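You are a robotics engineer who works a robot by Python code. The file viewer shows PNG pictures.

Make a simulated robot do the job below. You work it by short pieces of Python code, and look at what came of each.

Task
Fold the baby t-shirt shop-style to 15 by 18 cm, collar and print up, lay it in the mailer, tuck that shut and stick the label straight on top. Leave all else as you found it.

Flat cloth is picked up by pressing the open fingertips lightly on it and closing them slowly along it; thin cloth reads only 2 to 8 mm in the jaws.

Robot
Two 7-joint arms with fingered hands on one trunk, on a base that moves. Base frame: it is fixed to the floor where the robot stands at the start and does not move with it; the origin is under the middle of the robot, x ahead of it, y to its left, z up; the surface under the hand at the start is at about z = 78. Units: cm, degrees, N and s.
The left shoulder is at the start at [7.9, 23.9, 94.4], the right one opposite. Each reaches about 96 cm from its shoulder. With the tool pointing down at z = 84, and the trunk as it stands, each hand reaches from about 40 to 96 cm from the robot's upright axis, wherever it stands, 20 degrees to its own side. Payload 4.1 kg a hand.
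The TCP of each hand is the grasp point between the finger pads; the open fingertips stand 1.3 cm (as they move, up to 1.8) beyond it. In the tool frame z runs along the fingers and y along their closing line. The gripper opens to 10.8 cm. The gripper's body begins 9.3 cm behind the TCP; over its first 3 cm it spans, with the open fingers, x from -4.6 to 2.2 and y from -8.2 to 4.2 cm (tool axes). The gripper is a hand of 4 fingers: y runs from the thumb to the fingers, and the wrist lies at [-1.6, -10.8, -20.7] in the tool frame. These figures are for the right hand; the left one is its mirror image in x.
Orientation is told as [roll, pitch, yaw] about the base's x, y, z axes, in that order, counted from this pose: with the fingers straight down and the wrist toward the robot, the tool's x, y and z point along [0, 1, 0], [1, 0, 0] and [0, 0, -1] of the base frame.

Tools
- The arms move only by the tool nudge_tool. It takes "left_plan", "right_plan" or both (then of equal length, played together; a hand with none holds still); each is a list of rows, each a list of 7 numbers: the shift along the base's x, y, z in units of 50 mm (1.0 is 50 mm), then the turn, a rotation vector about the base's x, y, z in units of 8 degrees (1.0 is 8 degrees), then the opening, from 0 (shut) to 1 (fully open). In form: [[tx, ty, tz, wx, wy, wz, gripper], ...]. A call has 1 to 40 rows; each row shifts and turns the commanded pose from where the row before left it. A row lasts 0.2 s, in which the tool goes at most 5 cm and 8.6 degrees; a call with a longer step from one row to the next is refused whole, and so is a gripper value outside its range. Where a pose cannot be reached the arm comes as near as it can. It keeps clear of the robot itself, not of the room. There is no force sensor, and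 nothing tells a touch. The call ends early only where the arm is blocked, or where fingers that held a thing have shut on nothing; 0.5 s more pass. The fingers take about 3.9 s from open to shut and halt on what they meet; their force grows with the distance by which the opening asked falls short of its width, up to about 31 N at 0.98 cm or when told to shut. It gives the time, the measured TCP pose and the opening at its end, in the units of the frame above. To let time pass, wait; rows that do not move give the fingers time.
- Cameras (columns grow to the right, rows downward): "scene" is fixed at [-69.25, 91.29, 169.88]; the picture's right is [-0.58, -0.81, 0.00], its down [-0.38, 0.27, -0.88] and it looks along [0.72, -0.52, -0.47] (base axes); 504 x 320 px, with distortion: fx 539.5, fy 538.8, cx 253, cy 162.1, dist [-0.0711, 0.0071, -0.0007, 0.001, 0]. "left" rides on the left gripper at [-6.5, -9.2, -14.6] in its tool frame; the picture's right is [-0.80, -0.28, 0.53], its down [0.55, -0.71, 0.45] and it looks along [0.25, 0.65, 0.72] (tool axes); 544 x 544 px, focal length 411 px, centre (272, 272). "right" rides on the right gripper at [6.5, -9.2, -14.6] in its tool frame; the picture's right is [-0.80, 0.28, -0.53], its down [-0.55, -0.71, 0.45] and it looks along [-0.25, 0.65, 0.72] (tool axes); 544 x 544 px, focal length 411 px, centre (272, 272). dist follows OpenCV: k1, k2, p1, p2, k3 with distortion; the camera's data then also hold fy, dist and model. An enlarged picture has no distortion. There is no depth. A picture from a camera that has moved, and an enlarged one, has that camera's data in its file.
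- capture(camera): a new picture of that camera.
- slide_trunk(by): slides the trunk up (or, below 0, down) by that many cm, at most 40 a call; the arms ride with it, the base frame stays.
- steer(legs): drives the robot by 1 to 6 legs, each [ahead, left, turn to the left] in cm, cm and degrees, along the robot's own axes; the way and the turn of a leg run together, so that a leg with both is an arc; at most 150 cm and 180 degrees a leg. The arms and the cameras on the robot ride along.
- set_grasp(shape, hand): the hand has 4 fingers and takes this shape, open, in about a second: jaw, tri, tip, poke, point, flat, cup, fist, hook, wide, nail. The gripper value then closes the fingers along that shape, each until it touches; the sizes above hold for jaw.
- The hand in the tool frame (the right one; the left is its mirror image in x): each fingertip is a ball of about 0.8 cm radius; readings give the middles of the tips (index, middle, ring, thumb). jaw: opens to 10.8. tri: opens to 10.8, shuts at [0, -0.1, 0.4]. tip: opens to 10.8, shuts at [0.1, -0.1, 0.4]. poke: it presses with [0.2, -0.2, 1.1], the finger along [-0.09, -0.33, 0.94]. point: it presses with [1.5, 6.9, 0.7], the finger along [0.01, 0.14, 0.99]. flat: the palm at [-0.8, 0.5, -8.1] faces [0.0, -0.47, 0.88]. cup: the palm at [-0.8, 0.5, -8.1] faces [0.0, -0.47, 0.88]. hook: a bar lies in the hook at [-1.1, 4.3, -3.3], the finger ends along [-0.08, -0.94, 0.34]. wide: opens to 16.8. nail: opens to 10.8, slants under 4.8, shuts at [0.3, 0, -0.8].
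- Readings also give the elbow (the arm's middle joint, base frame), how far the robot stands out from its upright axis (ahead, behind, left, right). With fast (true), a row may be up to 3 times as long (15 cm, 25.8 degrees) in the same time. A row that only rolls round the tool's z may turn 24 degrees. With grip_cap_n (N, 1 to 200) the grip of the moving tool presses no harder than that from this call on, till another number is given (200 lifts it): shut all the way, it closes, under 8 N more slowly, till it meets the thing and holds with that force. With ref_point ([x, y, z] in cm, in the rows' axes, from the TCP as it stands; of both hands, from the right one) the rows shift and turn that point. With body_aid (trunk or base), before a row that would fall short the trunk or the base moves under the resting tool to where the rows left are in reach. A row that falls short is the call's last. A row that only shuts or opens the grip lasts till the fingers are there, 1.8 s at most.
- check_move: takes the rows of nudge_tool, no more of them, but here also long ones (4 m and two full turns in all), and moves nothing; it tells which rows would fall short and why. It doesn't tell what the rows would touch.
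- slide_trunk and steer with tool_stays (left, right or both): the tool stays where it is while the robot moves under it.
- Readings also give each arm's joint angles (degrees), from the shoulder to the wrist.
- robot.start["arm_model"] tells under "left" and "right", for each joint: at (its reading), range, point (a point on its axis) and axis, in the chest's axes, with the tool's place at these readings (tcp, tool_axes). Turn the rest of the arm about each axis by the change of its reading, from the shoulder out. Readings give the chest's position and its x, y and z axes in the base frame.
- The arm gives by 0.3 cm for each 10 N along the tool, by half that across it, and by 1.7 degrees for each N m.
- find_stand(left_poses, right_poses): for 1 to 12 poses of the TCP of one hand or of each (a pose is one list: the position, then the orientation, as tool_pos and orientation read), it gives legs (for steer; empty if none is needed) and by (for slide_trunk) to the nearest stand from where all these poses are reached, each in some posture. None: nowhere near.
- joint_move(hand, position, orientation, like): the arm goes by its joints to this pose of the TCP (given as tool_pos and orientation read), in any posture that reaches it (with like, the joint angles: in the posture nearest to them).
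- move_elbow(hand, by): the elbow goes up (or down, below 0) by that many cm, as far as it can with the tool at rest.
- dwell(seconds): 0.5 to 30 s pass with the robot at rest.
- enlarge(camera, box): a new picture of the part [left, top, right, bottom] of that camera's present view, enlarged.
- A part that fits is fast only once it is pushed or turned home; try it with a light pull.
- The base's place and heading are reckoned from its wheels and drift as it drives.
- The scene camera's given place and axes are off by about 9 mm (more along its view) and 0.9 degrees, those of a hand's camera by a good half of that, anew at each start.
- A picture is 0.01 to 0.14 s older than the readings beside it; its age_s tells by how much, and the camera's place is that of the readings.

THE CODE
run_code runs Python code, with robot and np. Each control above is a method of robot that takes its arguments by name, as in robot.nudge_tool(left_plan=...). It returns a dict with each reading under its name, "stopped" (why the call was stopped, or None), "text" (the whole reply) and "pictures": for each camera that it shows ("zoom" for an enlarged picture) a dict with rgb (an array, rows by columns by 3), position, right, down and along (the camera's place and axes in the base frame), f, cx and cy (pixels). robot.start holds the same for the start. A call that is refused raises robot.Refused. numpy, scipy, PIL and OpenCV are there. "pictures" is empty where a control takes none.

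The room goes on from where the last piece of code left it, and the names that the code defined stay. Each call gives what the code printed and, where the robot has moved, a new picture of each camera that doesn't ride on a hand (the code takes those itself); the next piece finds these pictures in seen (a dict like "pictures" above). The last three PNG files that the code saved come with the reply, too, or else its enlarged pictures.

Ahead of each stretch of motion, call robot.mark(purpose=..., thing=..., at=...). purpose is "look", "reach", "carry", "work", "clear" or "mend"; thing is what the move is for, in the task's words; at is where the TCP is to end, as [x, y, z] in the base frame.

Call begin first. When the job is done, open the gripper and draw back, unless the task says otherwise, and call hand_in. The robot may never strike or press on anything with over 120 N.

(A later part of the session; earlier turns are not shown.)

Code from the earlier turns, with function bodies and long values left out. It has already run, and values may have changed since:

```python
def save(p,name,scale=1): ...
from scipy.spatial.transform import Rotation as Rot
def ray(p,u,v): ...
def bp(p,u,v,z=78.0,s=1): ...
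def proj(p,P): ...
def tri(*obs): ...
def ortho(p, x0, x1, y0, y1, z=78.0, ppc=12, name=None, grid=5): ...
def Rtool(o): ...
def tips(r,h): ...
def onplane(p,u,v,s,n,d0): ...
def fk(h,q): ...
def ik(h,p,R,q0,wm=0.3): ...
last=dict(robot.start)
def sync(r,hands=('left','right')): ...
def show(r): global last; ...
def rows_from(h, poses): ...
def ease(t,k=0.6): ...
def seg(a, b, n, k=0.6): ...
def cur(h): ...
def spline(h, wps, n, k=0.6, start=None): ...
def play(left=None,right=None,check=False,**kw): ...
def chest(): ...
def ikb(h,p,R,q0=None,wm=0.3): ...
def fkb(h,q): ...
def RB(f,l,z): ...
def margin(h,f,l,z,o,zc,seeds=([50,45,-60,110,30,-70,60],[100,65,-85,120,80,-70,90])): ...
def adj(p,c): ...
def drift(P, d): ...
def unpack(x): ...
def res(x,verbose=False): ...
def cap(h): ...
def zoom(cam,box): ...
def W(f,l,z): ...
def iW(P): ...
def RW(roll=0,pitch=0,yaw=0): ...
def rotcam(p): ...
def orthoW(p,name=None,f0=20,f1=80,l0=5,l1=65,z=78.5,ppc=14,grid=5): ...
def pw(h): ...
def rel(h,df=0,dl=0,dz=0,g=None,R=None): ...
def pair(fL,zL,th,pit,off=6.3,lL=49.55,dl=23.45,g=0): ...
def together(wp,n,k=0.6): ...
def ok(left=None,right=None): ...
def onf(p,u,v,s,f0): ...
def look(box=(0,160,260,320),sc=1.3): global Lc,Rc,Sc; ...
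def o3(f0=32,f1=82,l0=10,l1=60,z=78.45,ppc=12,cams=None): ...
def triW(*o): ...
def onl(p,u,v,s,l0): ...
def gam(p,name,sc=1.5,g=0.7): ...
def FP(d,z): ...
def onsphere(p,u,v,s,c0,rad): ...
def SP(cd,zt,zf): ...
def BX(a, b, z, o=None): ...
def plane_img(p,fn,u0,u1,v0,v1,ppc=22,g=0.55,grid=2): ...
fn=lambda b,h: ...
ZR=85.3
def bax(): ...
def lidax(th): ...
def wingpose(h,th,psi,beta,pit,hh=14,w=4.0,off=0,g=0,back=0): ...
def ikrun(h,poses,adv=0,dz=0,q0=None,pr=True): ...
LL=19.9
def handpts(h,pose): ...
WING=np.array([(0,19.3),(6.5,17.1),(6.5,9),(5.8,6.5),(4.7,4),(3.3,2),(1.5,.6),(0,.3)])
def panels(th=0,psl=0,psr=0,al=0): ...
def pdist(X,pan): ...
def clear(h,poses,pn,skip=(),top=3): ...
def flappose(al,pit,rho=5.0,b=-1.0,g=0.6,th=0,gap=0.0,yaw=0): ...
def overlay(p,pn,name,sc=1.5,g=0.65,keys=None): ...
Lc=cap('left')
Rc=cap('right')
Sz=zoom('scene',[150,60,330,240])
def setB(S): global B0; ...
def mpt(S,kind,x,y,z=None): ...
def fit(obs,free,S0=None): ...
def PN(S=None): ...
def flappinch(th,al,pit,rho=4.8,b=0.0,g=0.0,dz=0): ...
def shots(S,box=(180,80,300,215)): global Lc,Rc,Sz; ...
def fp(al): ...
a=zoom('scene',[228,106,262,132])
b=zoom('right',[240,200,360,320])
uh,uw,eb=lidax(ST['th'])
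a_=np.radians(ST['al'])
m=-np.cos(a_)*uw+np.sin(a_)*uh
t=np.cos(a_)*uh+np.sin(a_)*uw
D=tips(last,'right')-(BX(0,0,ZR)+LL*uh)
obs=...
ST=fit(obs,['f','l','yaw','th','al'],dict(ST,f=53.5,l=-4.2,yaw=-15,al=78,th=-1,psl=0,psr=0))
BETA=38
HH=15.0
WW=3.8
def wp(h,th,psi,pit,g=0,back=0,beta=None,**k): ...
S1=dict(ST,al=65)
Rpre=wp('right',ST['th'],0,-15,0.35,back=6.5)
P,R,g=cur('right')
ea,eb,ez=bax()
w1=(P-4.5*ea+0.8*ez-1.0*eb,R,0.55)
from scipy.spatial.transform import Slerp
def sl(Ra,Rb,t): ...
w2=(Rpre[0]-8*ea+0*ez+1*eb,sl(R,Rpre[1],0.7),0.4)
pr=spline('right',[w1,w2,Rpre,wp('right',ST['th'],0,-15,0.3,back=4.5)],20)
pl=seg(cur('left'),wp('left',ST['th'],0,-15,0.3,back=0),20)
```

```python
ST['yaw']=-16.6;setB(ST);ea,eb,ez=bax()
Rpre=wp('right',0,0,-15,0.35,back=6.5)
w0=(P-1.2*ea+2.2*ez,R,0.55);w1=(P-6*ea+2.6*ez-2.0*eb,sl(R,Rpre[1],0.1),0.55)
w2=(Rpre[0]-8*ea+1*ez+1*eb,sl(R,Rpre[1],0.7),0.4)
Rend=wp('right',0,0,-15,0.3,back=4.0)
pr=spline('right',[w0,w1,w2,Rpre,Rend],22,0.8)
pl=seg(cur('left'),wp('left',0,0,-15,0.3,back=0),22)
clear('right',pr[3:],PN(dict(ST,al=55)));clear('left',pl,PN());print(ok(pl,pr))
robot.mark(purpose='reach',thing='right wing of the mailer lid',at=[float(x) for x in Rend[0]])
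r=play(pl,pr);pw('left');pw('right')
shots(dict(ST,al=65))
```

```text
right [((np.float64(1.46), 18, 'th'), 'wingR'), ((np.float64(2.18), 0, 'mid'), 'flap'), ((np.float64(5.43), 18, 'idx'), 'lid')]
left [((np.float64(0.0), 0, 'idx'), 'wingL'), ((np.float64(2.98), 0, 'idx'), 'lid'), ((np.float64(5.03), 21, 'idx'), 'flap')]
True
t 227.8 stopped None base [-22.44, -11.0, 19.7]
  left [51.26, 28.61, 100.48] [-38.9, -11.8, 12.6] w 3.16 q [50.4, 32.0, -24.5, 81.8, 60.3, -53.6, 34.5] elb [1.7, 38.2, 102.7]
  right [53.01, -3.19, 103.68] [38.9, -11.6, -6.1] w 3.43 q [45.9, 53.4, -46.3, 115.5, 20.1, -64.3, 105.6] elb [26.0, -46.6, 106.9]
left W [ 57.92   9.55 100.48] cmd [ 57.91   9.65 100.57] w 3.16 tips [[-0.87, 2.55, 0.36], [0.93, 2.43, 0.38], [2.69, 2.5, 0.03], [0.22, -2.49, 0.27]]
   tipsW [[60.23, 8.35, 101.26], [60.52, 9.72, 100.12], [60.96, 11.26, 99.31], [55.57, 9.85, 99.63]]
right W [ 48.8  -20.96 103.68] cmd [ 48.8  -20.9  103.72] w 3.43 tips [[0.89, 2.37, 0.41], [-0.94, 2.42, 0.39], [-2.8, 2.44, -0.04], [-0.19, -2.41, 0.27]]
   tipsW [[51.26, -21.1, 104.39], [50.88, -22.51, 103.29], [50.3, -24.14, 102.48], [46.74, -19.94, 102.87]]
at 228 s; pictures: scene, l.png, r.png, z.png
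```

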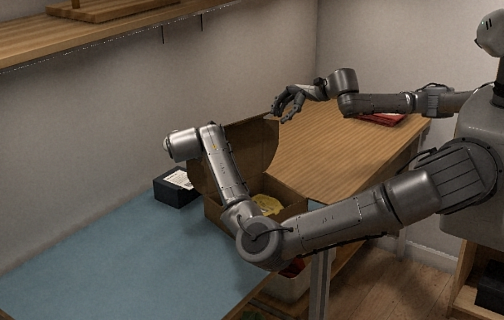

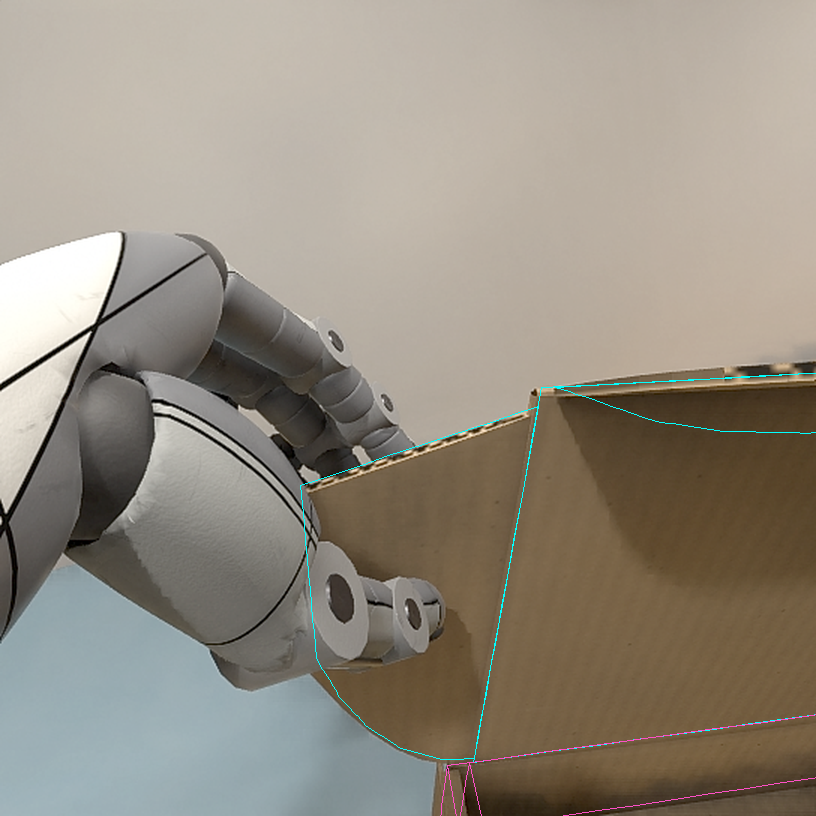

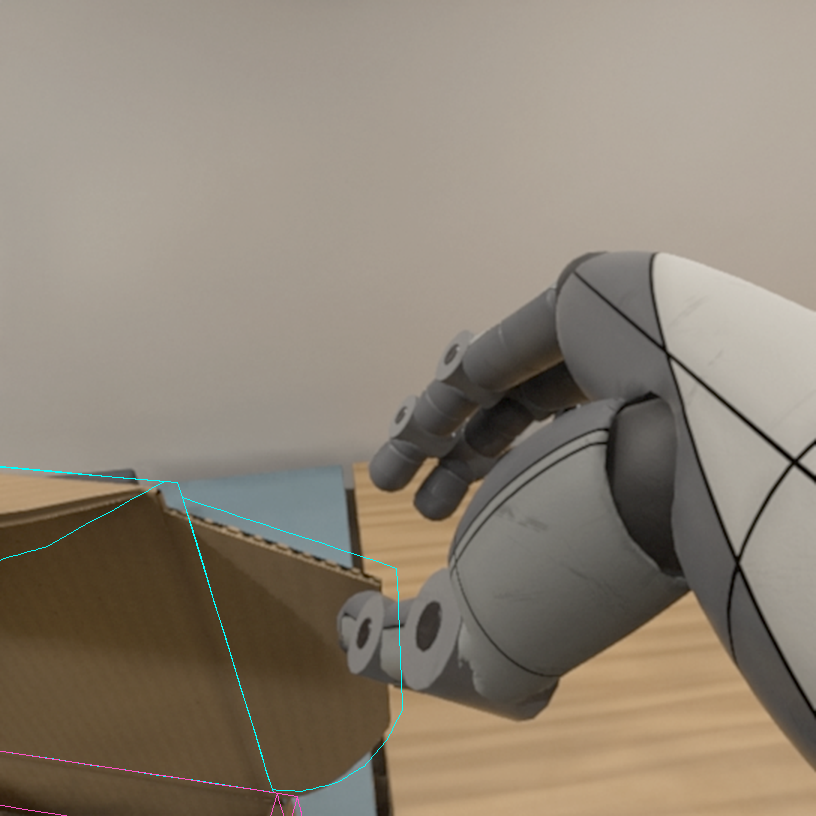

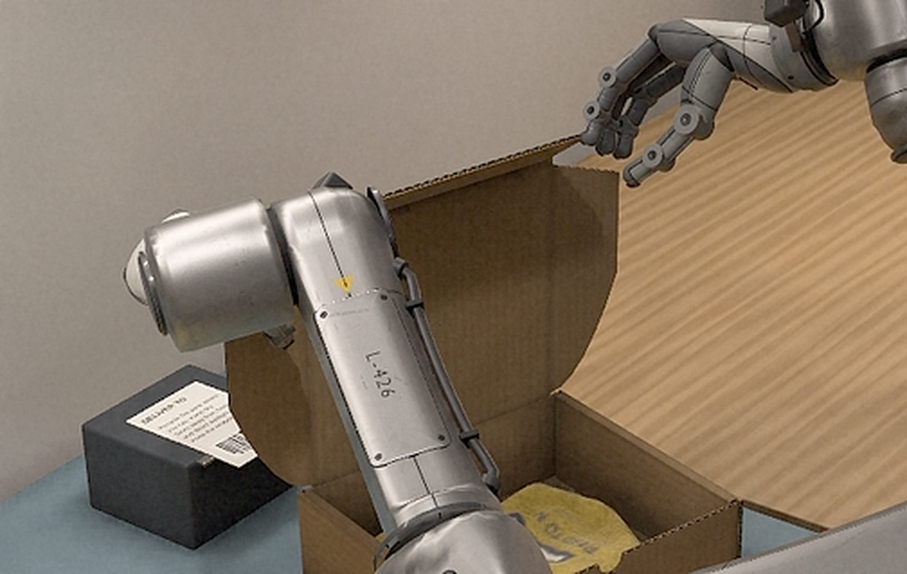

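```python
obs=[(Lc,1.5,536,391,('lid',10.8,20.05)),(Lc,1.5,308,488,('wingL',6.5,17.1)),(Lc,1.5,467,763,('box',-.1,10.9,85.3)),(Lc,1.5,730,372,('flap',8.9,6.6),.3),
(Rc,1.5,157,489,('lid',-10.8,20.05)),(Rc,1.5,381,581,('wingR',6.5,17.1)),(Rc,1.5,281,794,('box',-.1,-10.9,85.3)),
(Sz,1.8,556,394,('box',-.1,-10.9,85.3)),(Sz,1.8,555,470,('box',-.2,-10.9,78.5)),(Sz,1.8,617,170,('wingR',6.5,17.1)),(Sz,1.8,300,489,('box',0,11.9,85.3)),(Sz,1.8,742,499,('box',-20.3,-11.9,85.3))]
ST=fit(obs,['f','l','yaw','th','al'],dict(ST,al=56))
overlay(Rc,PN(),'r.png');overlay(Lc,PN(),'l.png')
T1=dict(ST,f=54.5,l=-2.6,yaw=0,th=0)
def both(S,psi,pit,th=0,dz=0,bl=None,br=None):
    setB(S);o=[wp('left',th,psi,pit,beta=bl),wp('right',th,psi,pit,beta=br)];setB(ST)
    return [(p+np.array([0,0,dz]),R,g) for p,R,g in o]
def lerpS(A,B,t):return {k:A[k]*(1-t)+B[k]*t for k in A}
PIT=lambda ps:np.interp(ps,[0,20,50,80,100],[-15,-25,-12,10,24])
seq=[both(ST,0,-15,ST['th'])]+[both(lerpS(ST,T1,t),0,-15) for t in(.33,.66,1)]+[both(T1,ps,PIT(ps)) for ps in(10,20,35,50,65,80,90,100)]+[both(T1,100,24,th) for th in(10,20,30,40,50)]
print(robot.check_move(left_plan=rows_from('left',[s[0] for s in seq]),right_plan=rows_from('right',[s[1] for s in seq]))['text'][:1200])
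for i in(11,16):ikrun('left',[seq[i][0]]);ikrun('right',[seq[i][1]])
```

```text
{'f': 53.89, 'l': -4.41, 'yaw': -17.14, 'th': 1.37, 'psl': 0, 'psr': 0, 'al': 52.68}
[0.09 0.29 0.08 0.3  0.34 0.31 0.33 0.21 0.15 0.09 0.1  0.1 ]
every row is in reach
left fingertips at the last pose, as now bent (base frame): [[35.6, 23.2, 92.6], [35.7, 22.9, 90.7], [35.3, 22.7, 89.0], [35.7, 18.1, 92.2]]
right fingertips at the last pose, as now bent (base frame): [[44.0, -0.2, 92.7], [43.9, 0.1, 90.8], [43.5, 0.0, 89.1], [40.9, 3.7, 92.2]]
l [  47.   -9.   -9.   87.  -28. -105.  116.] e0.00 m10 elbow [11. 10. 96.] wrist [ 35.   3. 118.]
r [  48.   -9.  -10.   87.  -29. -106.  117.] e0.00 m9 elbow [ 11. -16.  96.] wrist [ 35.  -9. 118.]
l [  5.  -4. -26.  95. -76. -49. 169.] e0.01 m3 elbow [-12.  17.  82.] wrist [17.  3. 92.]
r [  5.  -4. -28.  95. -77. -50. 169.] e0.01 m3 elbow [-11. -23.  82.] wrist [17. -9. 92.]
at 228 s; pictures: scene, r.png, l.png
```

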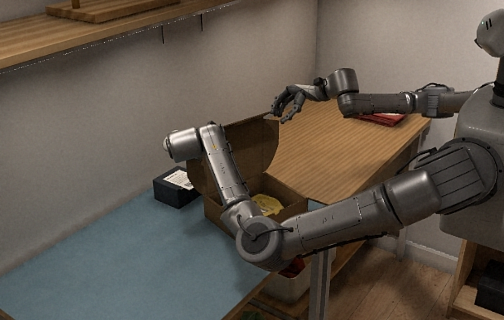

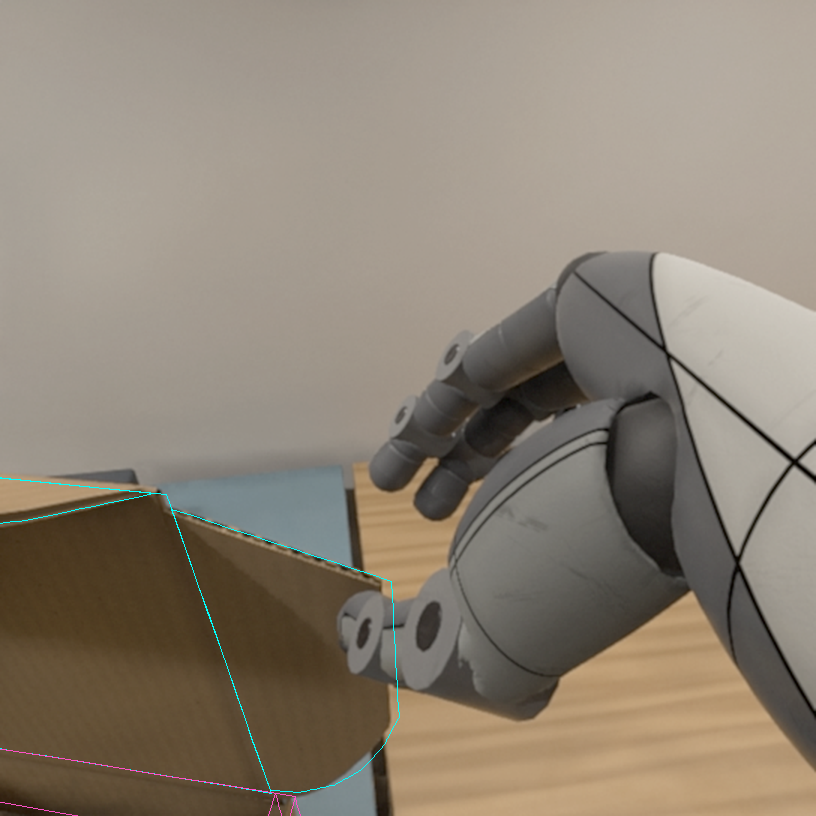

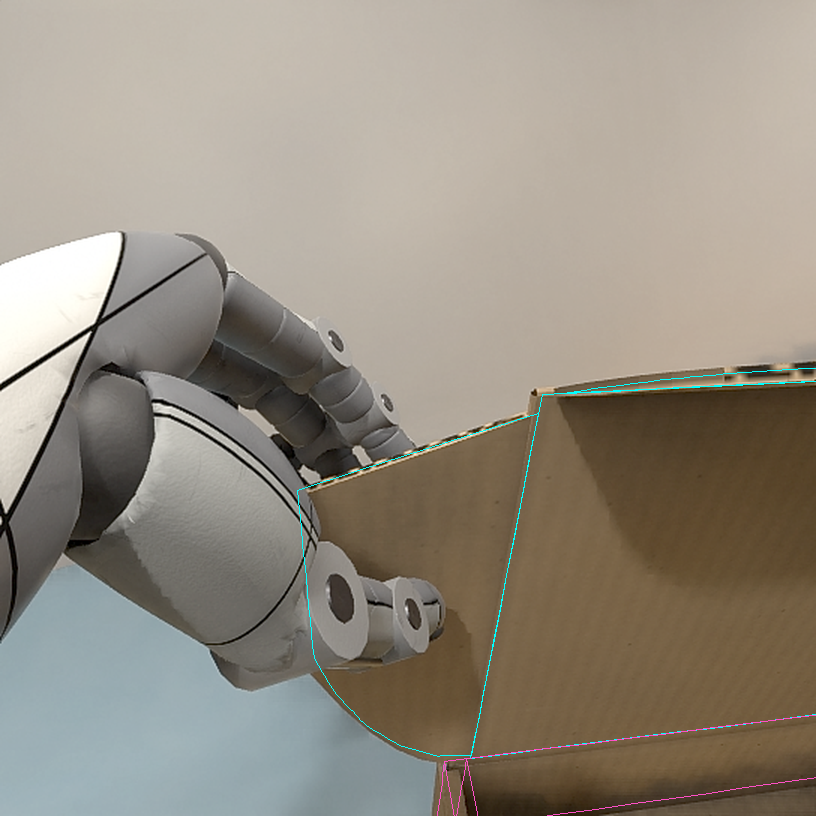

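```python
HW=10.62;WING[:,0]*=6.35/6.5;WW=3.6
ST['th']=1.0;setB(ST)
Lg,Rg=both(ST,0,-15,ST['th'])
pl=seg(cur('left'),(Lg[0],Lg[1],0.1),7,0.4);pr=seg(cur('right'),(Rg[0],Rg[1],0.1),7,0.4)
clear('left',pl,PN());clear('right',pr,PN())
pl+=[Lg]*3;pr+=[Rg]*3
robot.mark(purpose='reach',thing='wings of the mailer lid',at=[float(x) for x in Rg[0]])
r=play(pl,pr,grip_cap_n=15);pw('left');pw('right')
seq=[both(lerpS(ST,T1,ease(i/9,.7)),0,-15,ST['th']*(1-i/9)) for i in range(1,10)]
print(ok([s[0] for s in seq],[s[1] for s in seq]))
if min(r['left_grip_width'],r['right_grip_width'])>-1:
    robot.mark(purpose='mend',thing='mailer: turn it back square',at=[float(x) for x in seq[-1][1][0]])
    r=play([s[0] for s in seq],[s[1] for s in seq]);pw('left');pw('right')
ST=dict(T1);shots(ST)
```

```text
left [((np.float64(0.28), 6, 'ring'), 'wingL'), ((np.float64(2.42), 6, 'idx'), 'lid'), ((np.float64(4.51), 6, 'idx'), 'flap')]
right [((np.float64(0.28), 6, 'ring'), 'wingR'), ((np.float64(2.42), 6, 'idx'), 'lid'), ((np.float64(4.51), 6, 'idx'), 'flap')]
t 231.5 stopped None base [-22.44, -11.0, 19.7]
  left [51.13, 28.43, 100.45] [-38.8, -12.5, 12.0] w 0.04 q [50.0, 32.0, -24.5, 82.3, 60.5, -53.1, 33.7] elb [1.5, 38.2, 102.6]
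  right [52.58, -0.36, 100.58] [39.2, -13.0, -6.5] w 0.47 q [44.7, 48.2, -49.2, 112.5, 12.5, -63.8, 107.8] elb [25.8, -44.1, 104.3]
left W [ 57.74   9.43 100.45] cmd [ 57.8    9.49 100.56] w 0.04 tips [[-0.83, 0.62, 0.41], [0.96, 0.58, 0.23], [2.81, 0.49, 0.15], [-0.09, -0.81, 0.28]]
   tipsW [[58.17, 8.46, 100.78], [58.55, 9.93, 99.81], [58.9, 11.39, 98.72], [56.96, 9.29, 100.12]]
right W [ 49.35 -18.15 100.58] cmd [ 49.29 -18.09 100.56] w 0.47 tips [[0.72, 0.74, 0.28], [-1.02, 0.62, 0.39], [-2.78, 0.61, 0.06], [0.03, -0.71, 0.27]]
   tipsW [[50.27, -17.79, 100.98], [49.84, -19.0, 99.8], [49.31, -20.49, 98.96], [48.85, -17.69, 100.23]]
True
t 233.8 stopped None base [-22.44, -11.0, 19.7]
  left [47.07, 29.44, 100.49] [-39.0, -11.7, 29.0] w 0.08 q [40.9, 31.1, -23.1, 98.3, 34.0, -59.4, 60.3] elb [-2.5, 37.7, 97.7]
  right [57.02, 2.35, 100.6] [38.9, -11.9, 10.5] w 0.43 q [52.6, 50.5, -52.8, 98.9, 34.0, -41.4, 88.3] elb [28.1, -43.2, 108.6]
left W [ 54.26  11.76 100.49] cmd [ 54.41  11.83 100.57] w 0.08 tips [[-0.83, 0.62, 0.41], [0.96, 0.58, 0.23], [2.77, 0.49, -0.01], [-0.13, -0.89, 0.32]]
   tipsW [[54.96, 10.95, 100.82], [54.88, 12.46, 99.84], [54.74, 14.02, 98.89], [53.48, 11.32, 100.15]]
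right W [ 54.45 -17.1  100.6 ] cmd [ 54.41 -17.03 100.57] w 0.43 tips [[0.69, 0.79, 0.16], [-1.05, 0.58, 0.38], [-2.78, 0.61, 0.06], [0.11, -0.8, 0.21]]
   tipsW [[55.25, -16.59, 101.07], [55.11, -17.8, 99.79], [55.06, -19.36, 98.97], [53.73, -16.77, 100.34]]
at 234 s; pictures: scene, l.png, r.png, z.png
```

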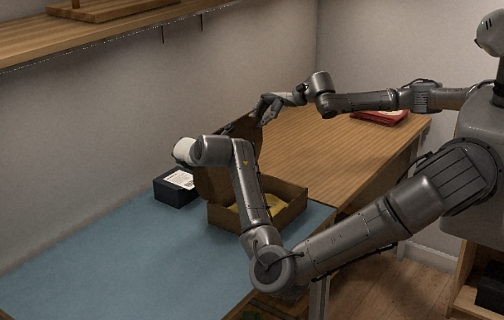

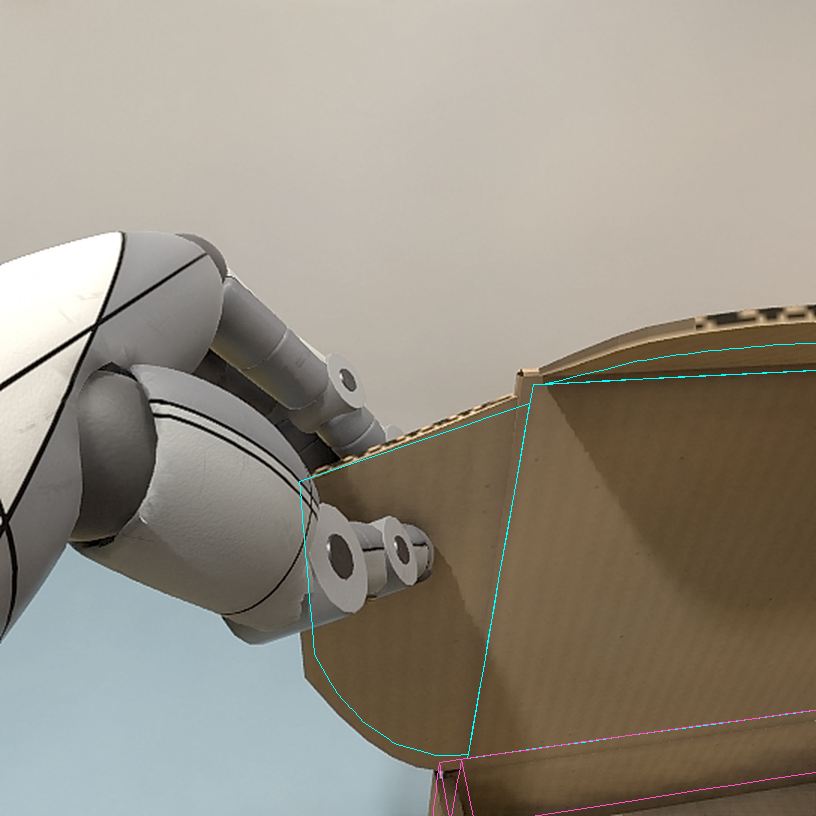

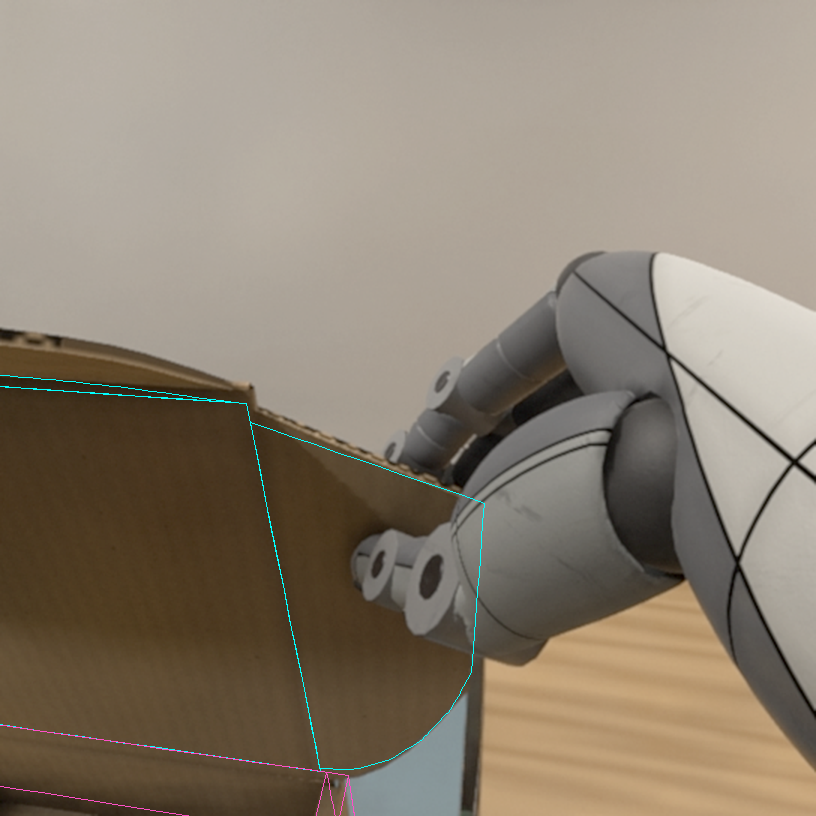

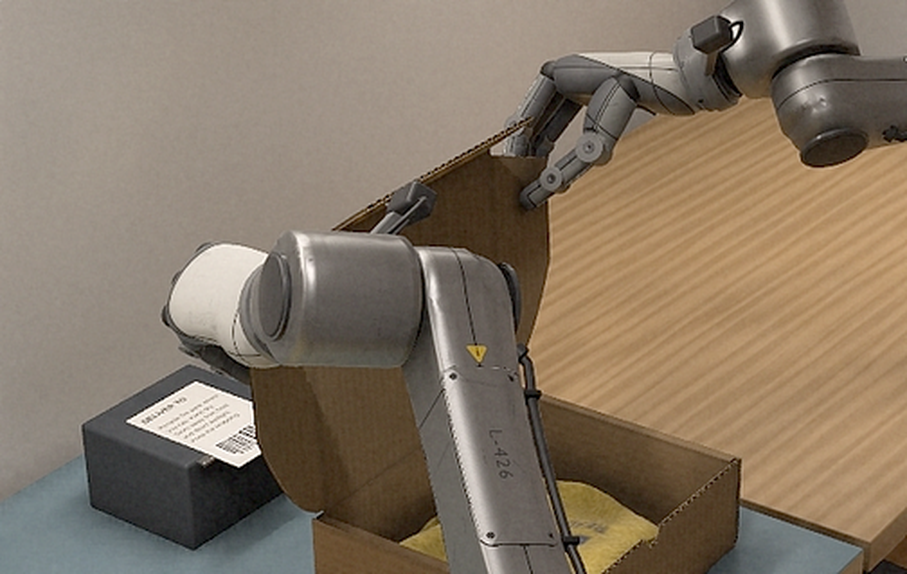

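```python
def fold(ps,th=0,inw=None,dz=-0.1):
    o=both(ST,ps,np.interp(ps,[0,20,50,80,98,110],[-15,-25,-12,8,20,30]),th,dz)
    inw=np.interp(ps,[0,15,98],[0,.25,.3]) if inw is None else inw
    ea,eb,ez=bax()
    return [(o[0][0]-inw*eb,o[0][1],0),(o[1][0]+inw*eb,o[1][1],0)]
seq=[fold(55*(i/13)**1.2) for i in range(1,14)]
print(ok([s[0] for s in seq],[s[1] for s in seq]))
robot.mark(purpose='work',thing='wings of the mailer lid',at=[float(x) for x in seq[-1][1][0]])
r=play([s[0] for s in seq],[s[1] for s in seq]);pw('left');pw('right')
shots(dict(ST,psl=55,psr=55))
```

```text
True
t 237.2 stopped None base [-22.44, -11.0, 19.7]
  left [44.74, 26.87, 100.47] [-38.3, -6.9, 80.2] w 0.0 q [42.7, 10.7, -28.9, 96.7, -17.9, -96.8, 102.3] elb [3.0, 25.5, 94.2]
  right [53.46, 2.96, 100.59] [38.5, -7.2, -40.6] w 0.31 q [50.3, 25.4, -46.3, 100.1, -1.6, -100.7, 121.5] elb [26.3, -29.2, 100.1]
left W [ 51.2   10.13 100.47] cmd [ 51.35   9.89 100.47] w 0.0 tips [[-0.85, 0.57, 0.42], [0.96, 0.58, 0.23], [2.71, 0.59, -0.01], [-0.16, -0.84, 0.4]]
   tipsW [[52.27, 10.14, 100.73], [51.0, 11.01, 99.77], [49.73, 11.86, 98.88], [51.12, 9.24, 100.16]]
right W [ 51.3  -15.32 100.59] cmd [ 51.35 -15.09 100.47] w 0.31 tips [[0.84, 0.58, 0.32], [-1.04, 0.58, 0.45], [-2.8, 0.53, 0.06], [0.11, -0.8, 0.21]]
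   tipsW [[52.31, -15.37, 100.93], [51.18, -16.2, 99.67], [49.8, -17.04, 98.88], [51.1, -14.54, 100.39]]
at 237 s; pictures: scene, l.png, r.png, z.png
```

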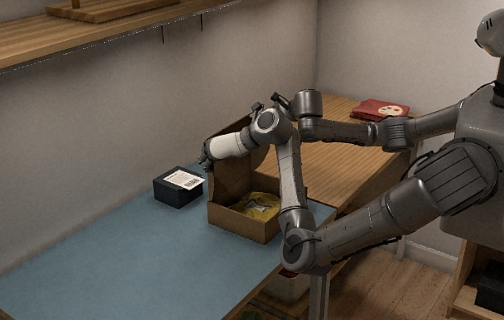

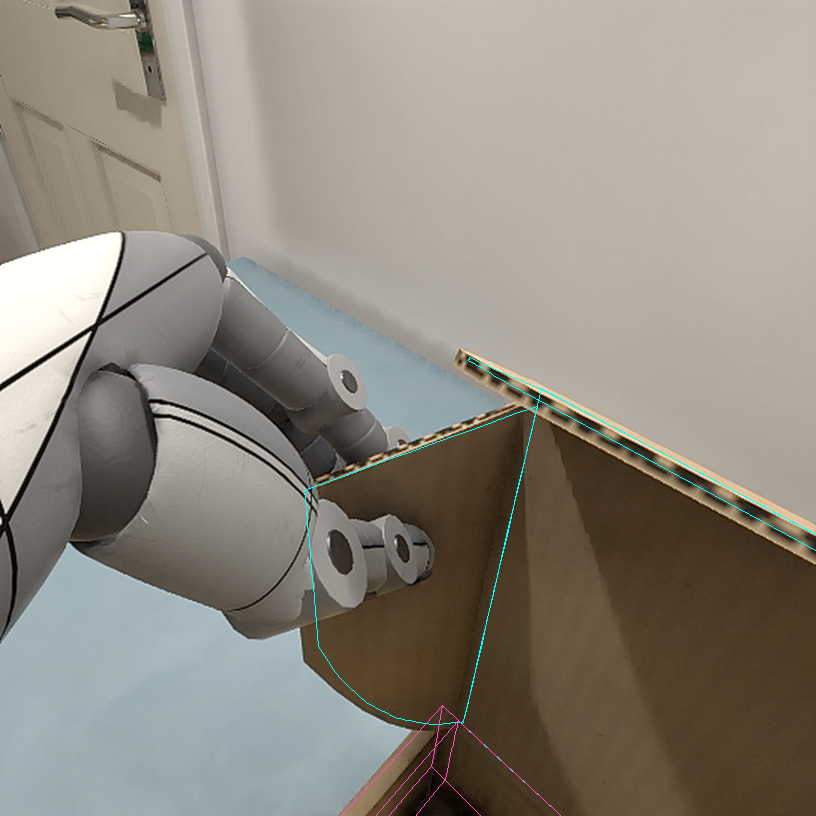

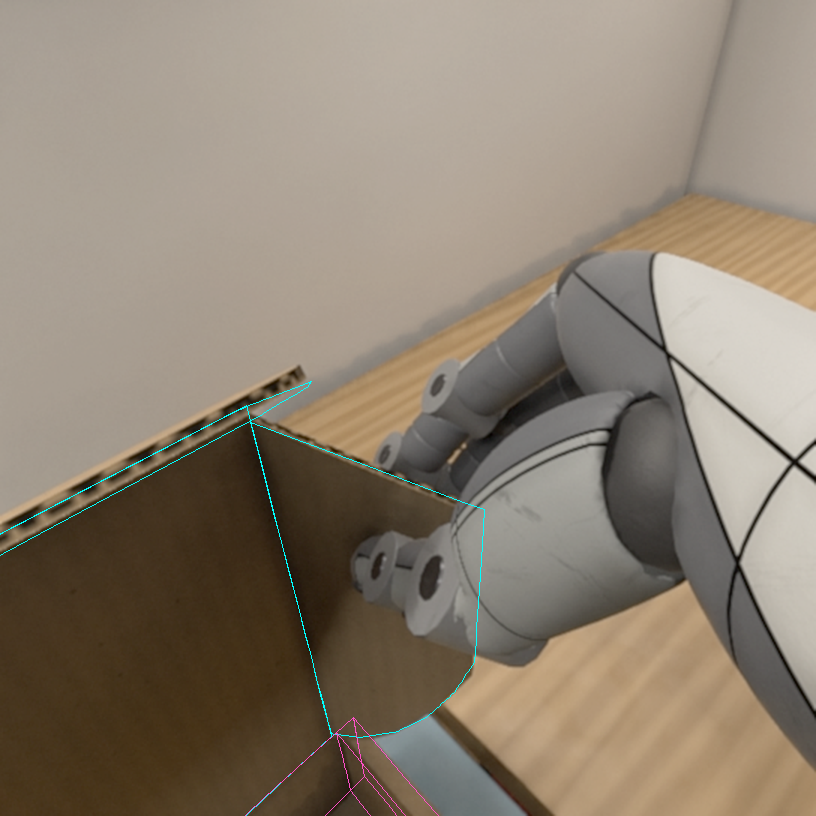

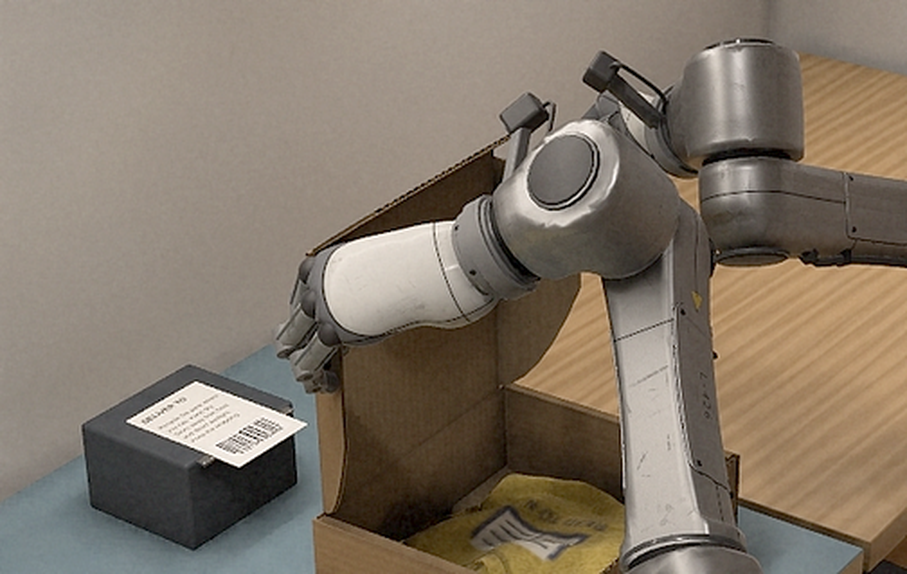

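```python
seq=[fold(55+43*ease(i/10,.5)) for i in range(1,11)]
print(ok([s[0] for s in seq],[s[1] for s in seq]))
robot.mark(purpose='work',thing='wings of the mailer lid',at=[float(x) for x in seq[-1][1][0]])
r=play([s[0] for s in seq],[s[1] for s in seq]);pw('left');pw('right')
shots(dict(ST,psl=98,psr=98))
```

```text
True
t 241.5 stopped stopped in row 10 (left hand): the arm was blocked (arm near the other arm); the commanded pose is now the measured one base [-22.44, -11.0, 19.7]
  left [44.72, 24.93, 100.35] [-38.7, 10.7, 100.5] w 0.0 q [73.6, 37.9, -73.2, 102.4, 39.5, -102.7, 171.9] elb [7.4, 38.4, 115.7]
  right [52.18, 4.54, 100.49] [38.7, 10.8, -61.3] w 0.51 q [67.0, 32.8, -63.4, 100.1, 31.5, -108.5, 164.8] elb [31.2, -28.8, 110.9]
time_s: 241.5
left_tool_pos: [44.72, 24.93, 100.35]
left_orientation: [-38.7, 10.7, 100.5]
left_grip_width: 0.0
left_shape: jaw
left_fingertips: [[-0.78, 0.53, 0.45], [0.96, 0.58, 0.23], [2.87, 0.49, -0.03], [-0.11, -0.91, 0.29]]
left_joint angles: [73.6, 37.9, -73.2, 102.4, 39.5, -102.7, 171.9]
left_elbow: [7.4, 38.4, 115.7]
right_tool_pos: [52.18, 4.54, 100.49]
right_orientation: [38.7, 10.8, -61.3]
right_grip_width: 0.51
right_shape: jaw
right_fingertips: [[0.78, 0.6, 0.19], [-1.04, 0.61, 0.27], [-2.72, 0.5, 0.11], [0.06, -0.92, 0.25]]
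right_joint angles: [67.0, 32.8, -63.4, 100.1, 31.5, -108.5, 164.8]
right_elbow: [31.2, -28.8, 110.9]
left joints allow a turn about the tool's z of: [360.0, -20.0]
right joints allow a turn about the tool's z of: [20.0, -360.0]
trunk travel left (down, up): [-70.8, 23.2]
robot x, y, heading: [-22.44, -11.0, 19.7]
stands out: [78.0, 29.0, 43.0, 41.0]
ch
left W [ 50.52   8.31 100.35] cmd [ 50.52   8.31 100.35] w 0.0 tips [[-0.78, 0.53, 0.45], [0.96, 0.58, 0.23], [2.87, 0.49, -0.03], [-0.11, -0.91, 0.29]]
   tipsW [[51.49, 8.7, 100.39], [49.99, 8.83, 99.48], [48.32, 8.82, 98.52], [50.64, 7.35, 100.36]]
right W [ 50.63 -13.4  100.49] cmd [ 50.63 -13.4  100.49] w 0.51 tips [[0.78, 0.6, 0.19], [-1.04, 0.61, 0.27], [-2.72, 0.5, 0.11], [0.06, -0.92, 0.25]]
   tipsW [[51.45, -13.94, 100.71], [50.07, -13.94, 99.53], [48.63, -13.88, 98.64], [50.69, -12.45, 100.51]]
at 242 s; pictures: scene, l.png, r.png, z.png
```

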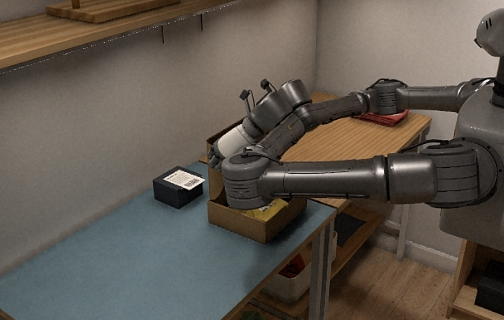

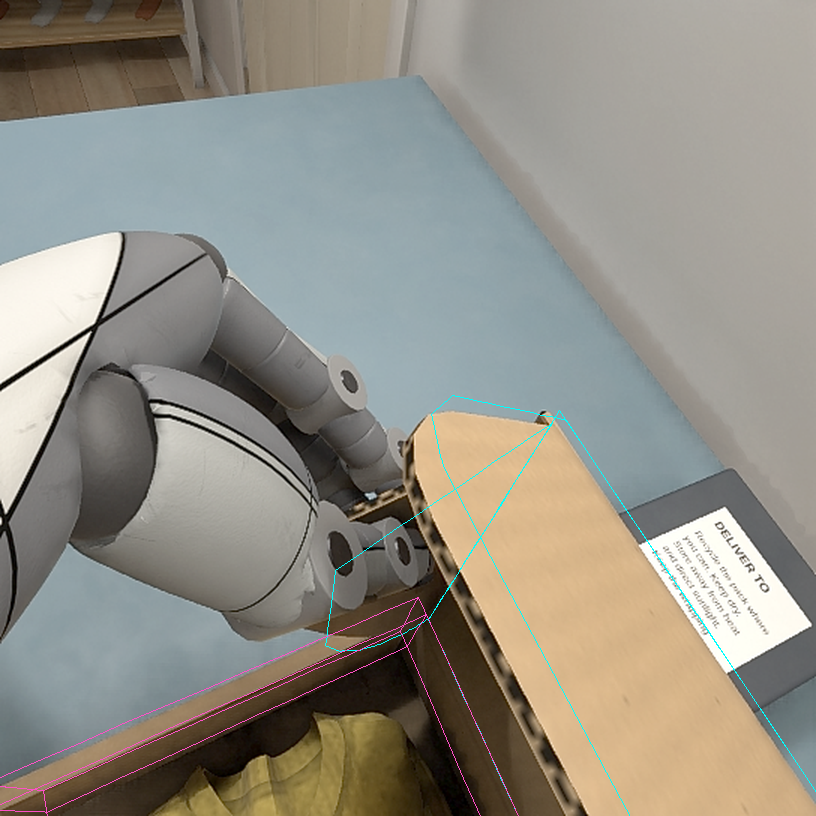

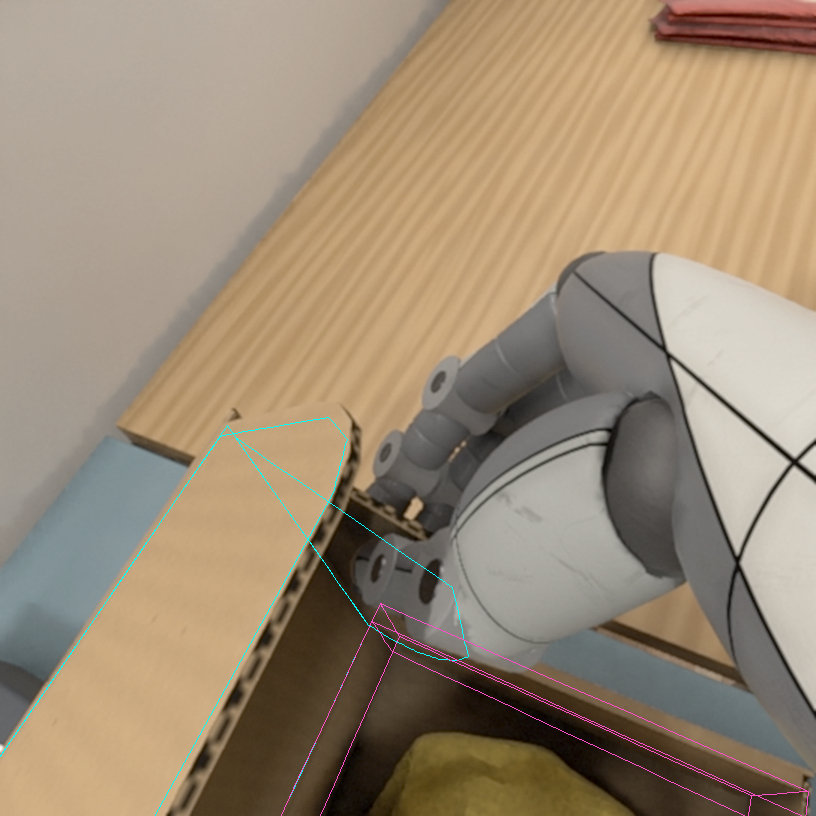

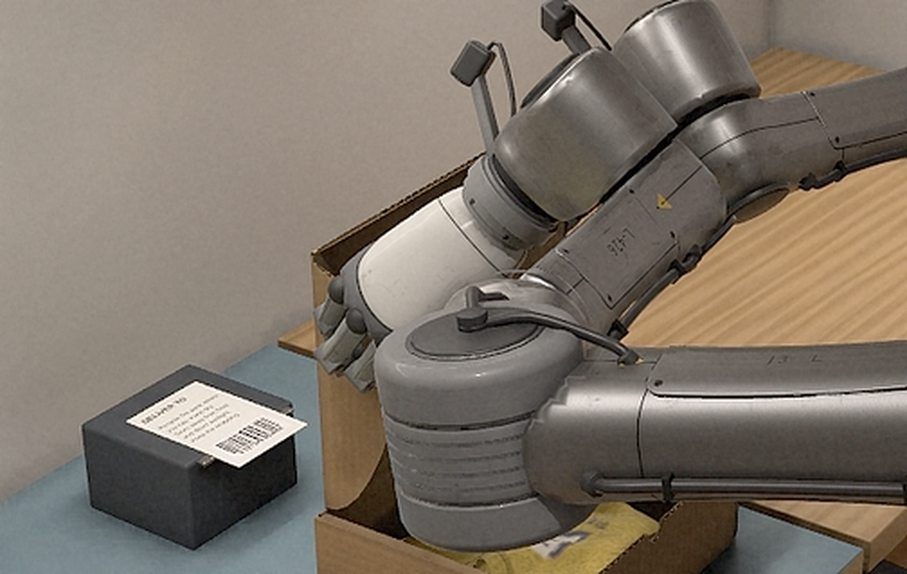

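```python
for h in('left','right'):
    q=np.array(last[h+'_joint angles']);p,R,pts=fkb(h,q);print(h,iW(pts).round(1).tolist())
    Rn=Rtool(last[h+'_orientation'])
    best=min((np.degrees(Rot.from_matrix(fold(ps)[h=='right'][1]@Rn.T).magnitude()),ps) for ps in np.arange(70,100,.5));print('as nominal',best)
    print(' J7pt in tool',(R.T@(pts[6]-p)).round(1),' J6pt',(R.T@(pts[5]-p)).round(1))
for ps in(85,90,94,98):
    o=fold(ps);w=[iW(o[i][0]+o[i][1]@np.array([(1.6,-1.6)[i],-10.8,-20.7])) for i in(0,1)];print(ps,np.round(w,1).tolist())
a=zoom('left',[180,330,330,480]);gam(a,'a.png',1.5,0.55)
b=zoom('right',[220,350,370,500]);gam(b,'b.png',1.5,0.55)
c=zoom('scene',[195,65,345,245]);gam(c,'c.png',2,0.7)
```

```text
left [[-17.4, 13.5, 120.2], [-15.4, 20.4, 121.7], [-5.1, 25.2, 120.0], [20.2, 33.5, 115.7], [25.5, 23.8, 114.6], [34.9, 2.7, 117.5], [38.1, 4.8, 113.6]]
as nominal (np.float64(0.5133740719116705), np.float64(89.0))
 J7pt in tool [  1.6  -7.5 -16.3]  J6pt [  1.6 -10.8 -20.7]
right [[-17.4, -19.7, 120.2], [-15.4, -26.6, 121.4], [-5.2, -30.8, 118.2], [19.8, -37.8, 110.8], [25.3, -28.2, 111.0], [35.0, -8.0, 117.6], [38.2, -10.1, 113.6]]
as nominal (np.float64(0.6994770636049573), np.float64(89.5))
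 J7pt in tool [ -1.6  -7.5 -16.3]  J6pt [ -1.6 -10.8 -20.7]
85 [[35.1, 2.9, 117.2], [35.1, -8.1, 117.2]]
90 [[35.4, 2.6, 117.4], [35.4, -7.8, 117.4]]
94 [[35.6, 2.4, 117.6], [35.6, -7.6, 117.6]]
98 [[35.8, 2.1, 117.7], [35.8, -7.3, 117.7]]
at 242 s; pictures: a.png, b.png, c.png
```

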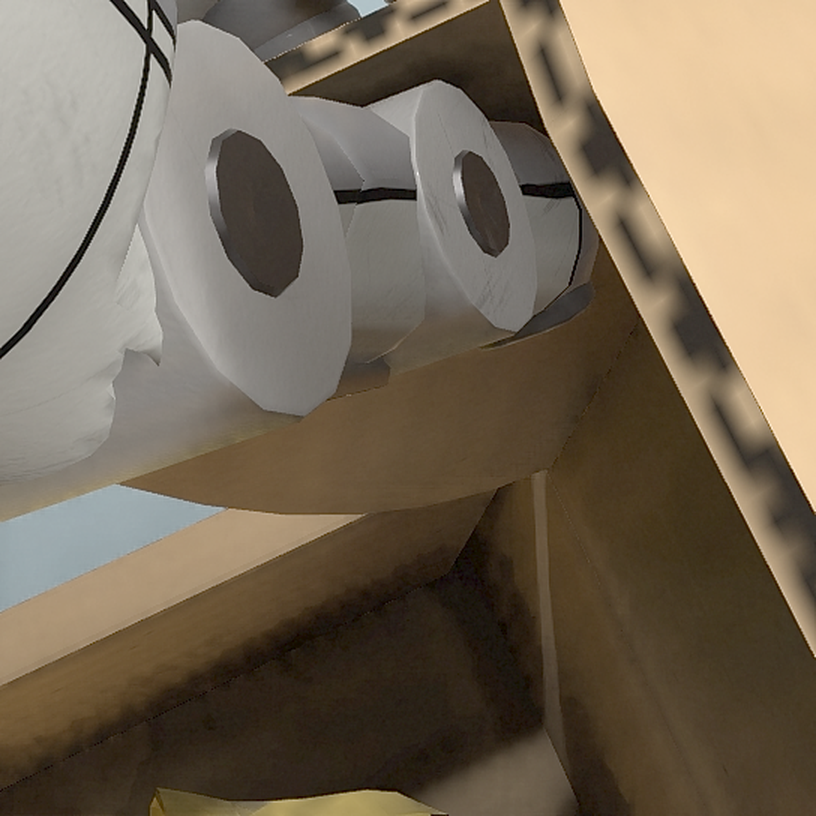

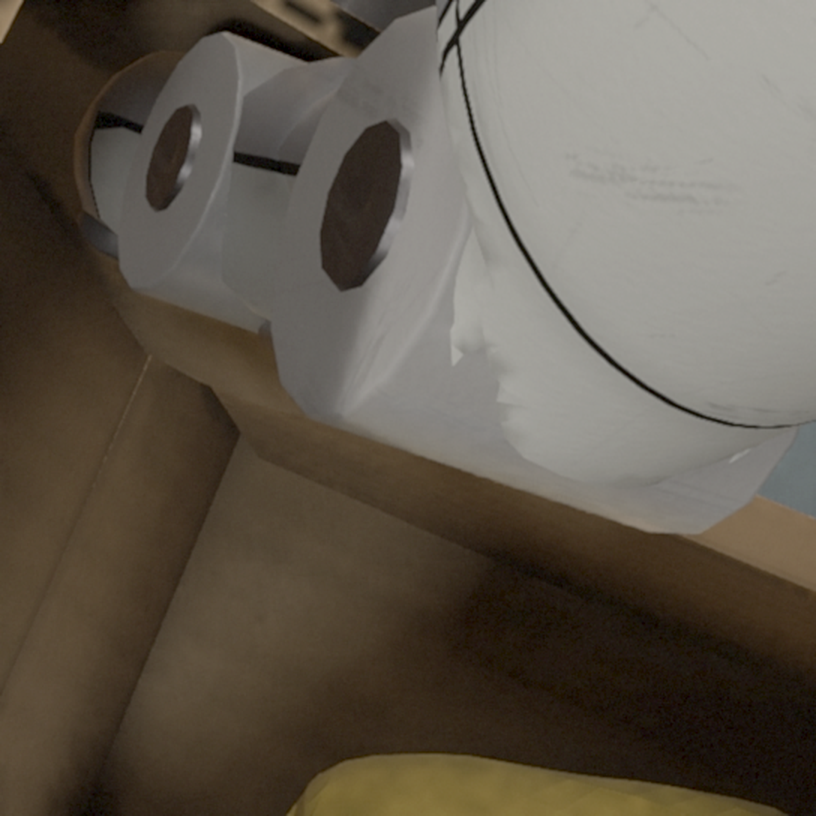

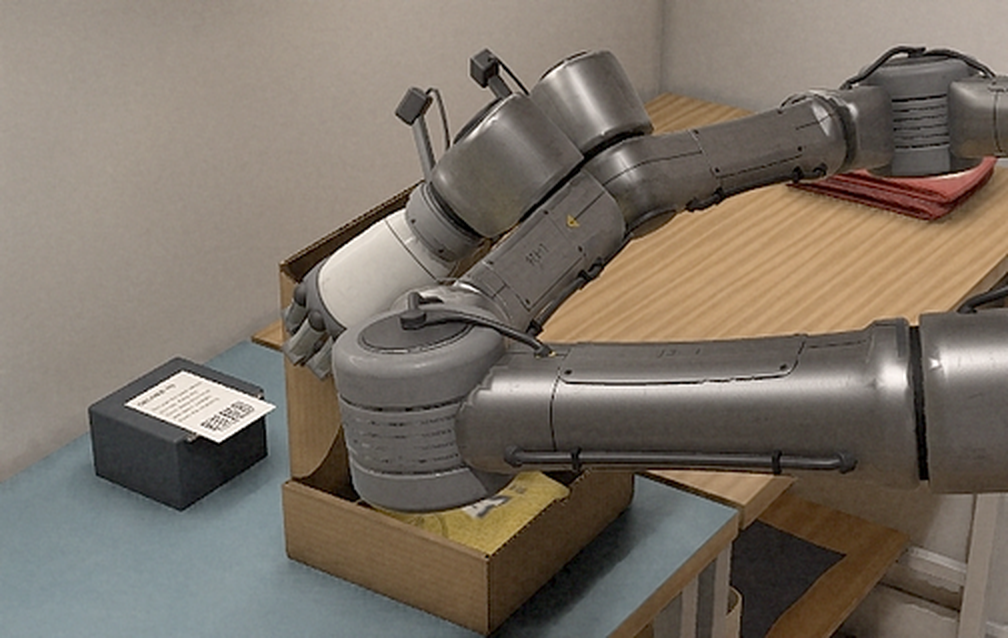

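```python
def wingpush(h,th,psi,pit,g,beta=38,hh=15.0,w=3.6,off=0.9,back=0,dz=0):
    P,R,_=wingpose(h,th,psi,beta,pit,hh,w,off=off,back=back)
    C_=P+0.35*R[:,2]
    return (C_-R@np.array([0,0.8+5.4*g,0.35])+np.array([0,0,dz]),R,g)
setB(ST)
for h in('left','right'):
    P,R,g=wingpush(h,0,90,14,0,off=0.72);print(iW(P).round(2),iW(cur(h)[0]).round(2))
for pit,g in((32,.17),(40,.24),(48,.3)):
    print('pit',pit)
    ths=[0,20,40,50,56]
    po=[wingpush('left',th,97,pit,g) for th in ths]
    ikrun('left',[po[0],po[2],po[3],po[4]],q0=np.array([47,-9,-9,87,-28,-105,116.]))
    clear('left',po,[panels(th,97,97,53) for th in ths],top=5)
    X,rr_,nm=handpts('left',po[0]);d=pdist(X,panels(0,97,97,53)['wingL'])-rr_-.15;print('thumb-wing',min(x for x,n in zip(d,nm) if n.startswith('th')).round(2))
```

```text
[ 50.57   8.05 100.72] [ 50.52   8.31 100.35]
[ 50.57 -13.25 100.72] [ 50.63 -13.4  100.49]
pit 32
l [  46.   -5.  -10.   94.  -16. -105.  115.] e0.00 m10 elbow [12. 13. 95.] wrist [ 35.   7. 119.]
l [  8.  -1. -28. 107. -49. -54. 140.] e0.00 m22 elbow [-10.  18.  83.] wrist [18.  7. 98.]
l [  0.  -6. -21.  99. -72. -33. 159.] e0.01 m13 elbow [-14.  16.  82.] wrist [16.  7. 91.]
l [ -4. -12. -13.  96. -90. -19. 172.] e1.50 m0 elbow [-17.  12.  83.] wrist [16.  7. 87.]
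left [((np.float64(-0.05), 0, 'idx'), 'wingL'), ((np.float64(1.41), 4, 'ring'), 'side12'), ((np.float64(1.6), 4, 'ring'), 'side11'), ((np.float64(2.07), 0, 'idx'), 'lid'), ((np.float64(3.08), 4, 'ring3'), 'front')]
thumb-wing 0.56
pit 40
l [  44.    6.  -16.  100.    2. -105.  124.] e0.00 m10 elbow [12. 20. 95.] wrist [ 34.  10. 119.]
l [  6.   0. -25. 111. -38. -47. 133.] e0.00 m23 elbow [-11.  20.  82.] wrist [18. 10. 98.]
l [ -2.  -8. -18. 102. -58. -22. 144.] e0.01 m15 elbow [-16.  15.  82.] wrist [16. 10. 91.]
l [ -5. -12.  -8.  97. -90.  -6. 172.] e1.02 m0 elbow [-17.  12.  83.] wrist [16. 10. 87.]
left [((np.float64(-0.05), 4, 'mid'), 'wingL'), ((np.float64(1.44), 4, 'ring'), 'side12'), ((np.float64(1.6), 4, 'ring'), 'side11'), ((np.float64(2.08), 4, 'idx'), 'lid'), ((np.float64(3.39), 4, 'th2'), 'front')]
thumb-wing 0.91
pit 48
l [ 45.  21. -26. 106.  23. -97. 138.] e0.00 m18 elbow [13. 29. 97.] wrist [ 34.  13. 118.]
l [  5.   3. -24. 114. -25. -43. 124.] e0.00 m26 elbow [-11.  21.  82.] wrist [18. 13. 97.]
l [ -2.  -4. -18. 106. -36. -19. 126.] e0.00 m19 elbow [-16.  17.  82.] wrist [16. 13. 91.]
l [ -5. -12. -12. 101. -30.  -4. 112.] e0.01 m11 elbow [-17.  12.  83.] wrist [16. 13. 87.]
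left [((np.float64(-0.06), 0, 'idx'), 'wingL'), ((np.float64(1.47), 4, 'ring'), 'side12'), ((np.float64(1.6), 4, 'ring'), 'side11'), ((np.float64(2.08), 4, 'idx'), 'lid'), ((np.float64(3.5), 4, 'th2'), 'front')]
thumb-wing 1.17
at 242 s; pictures: none, as the robot has not moved
```

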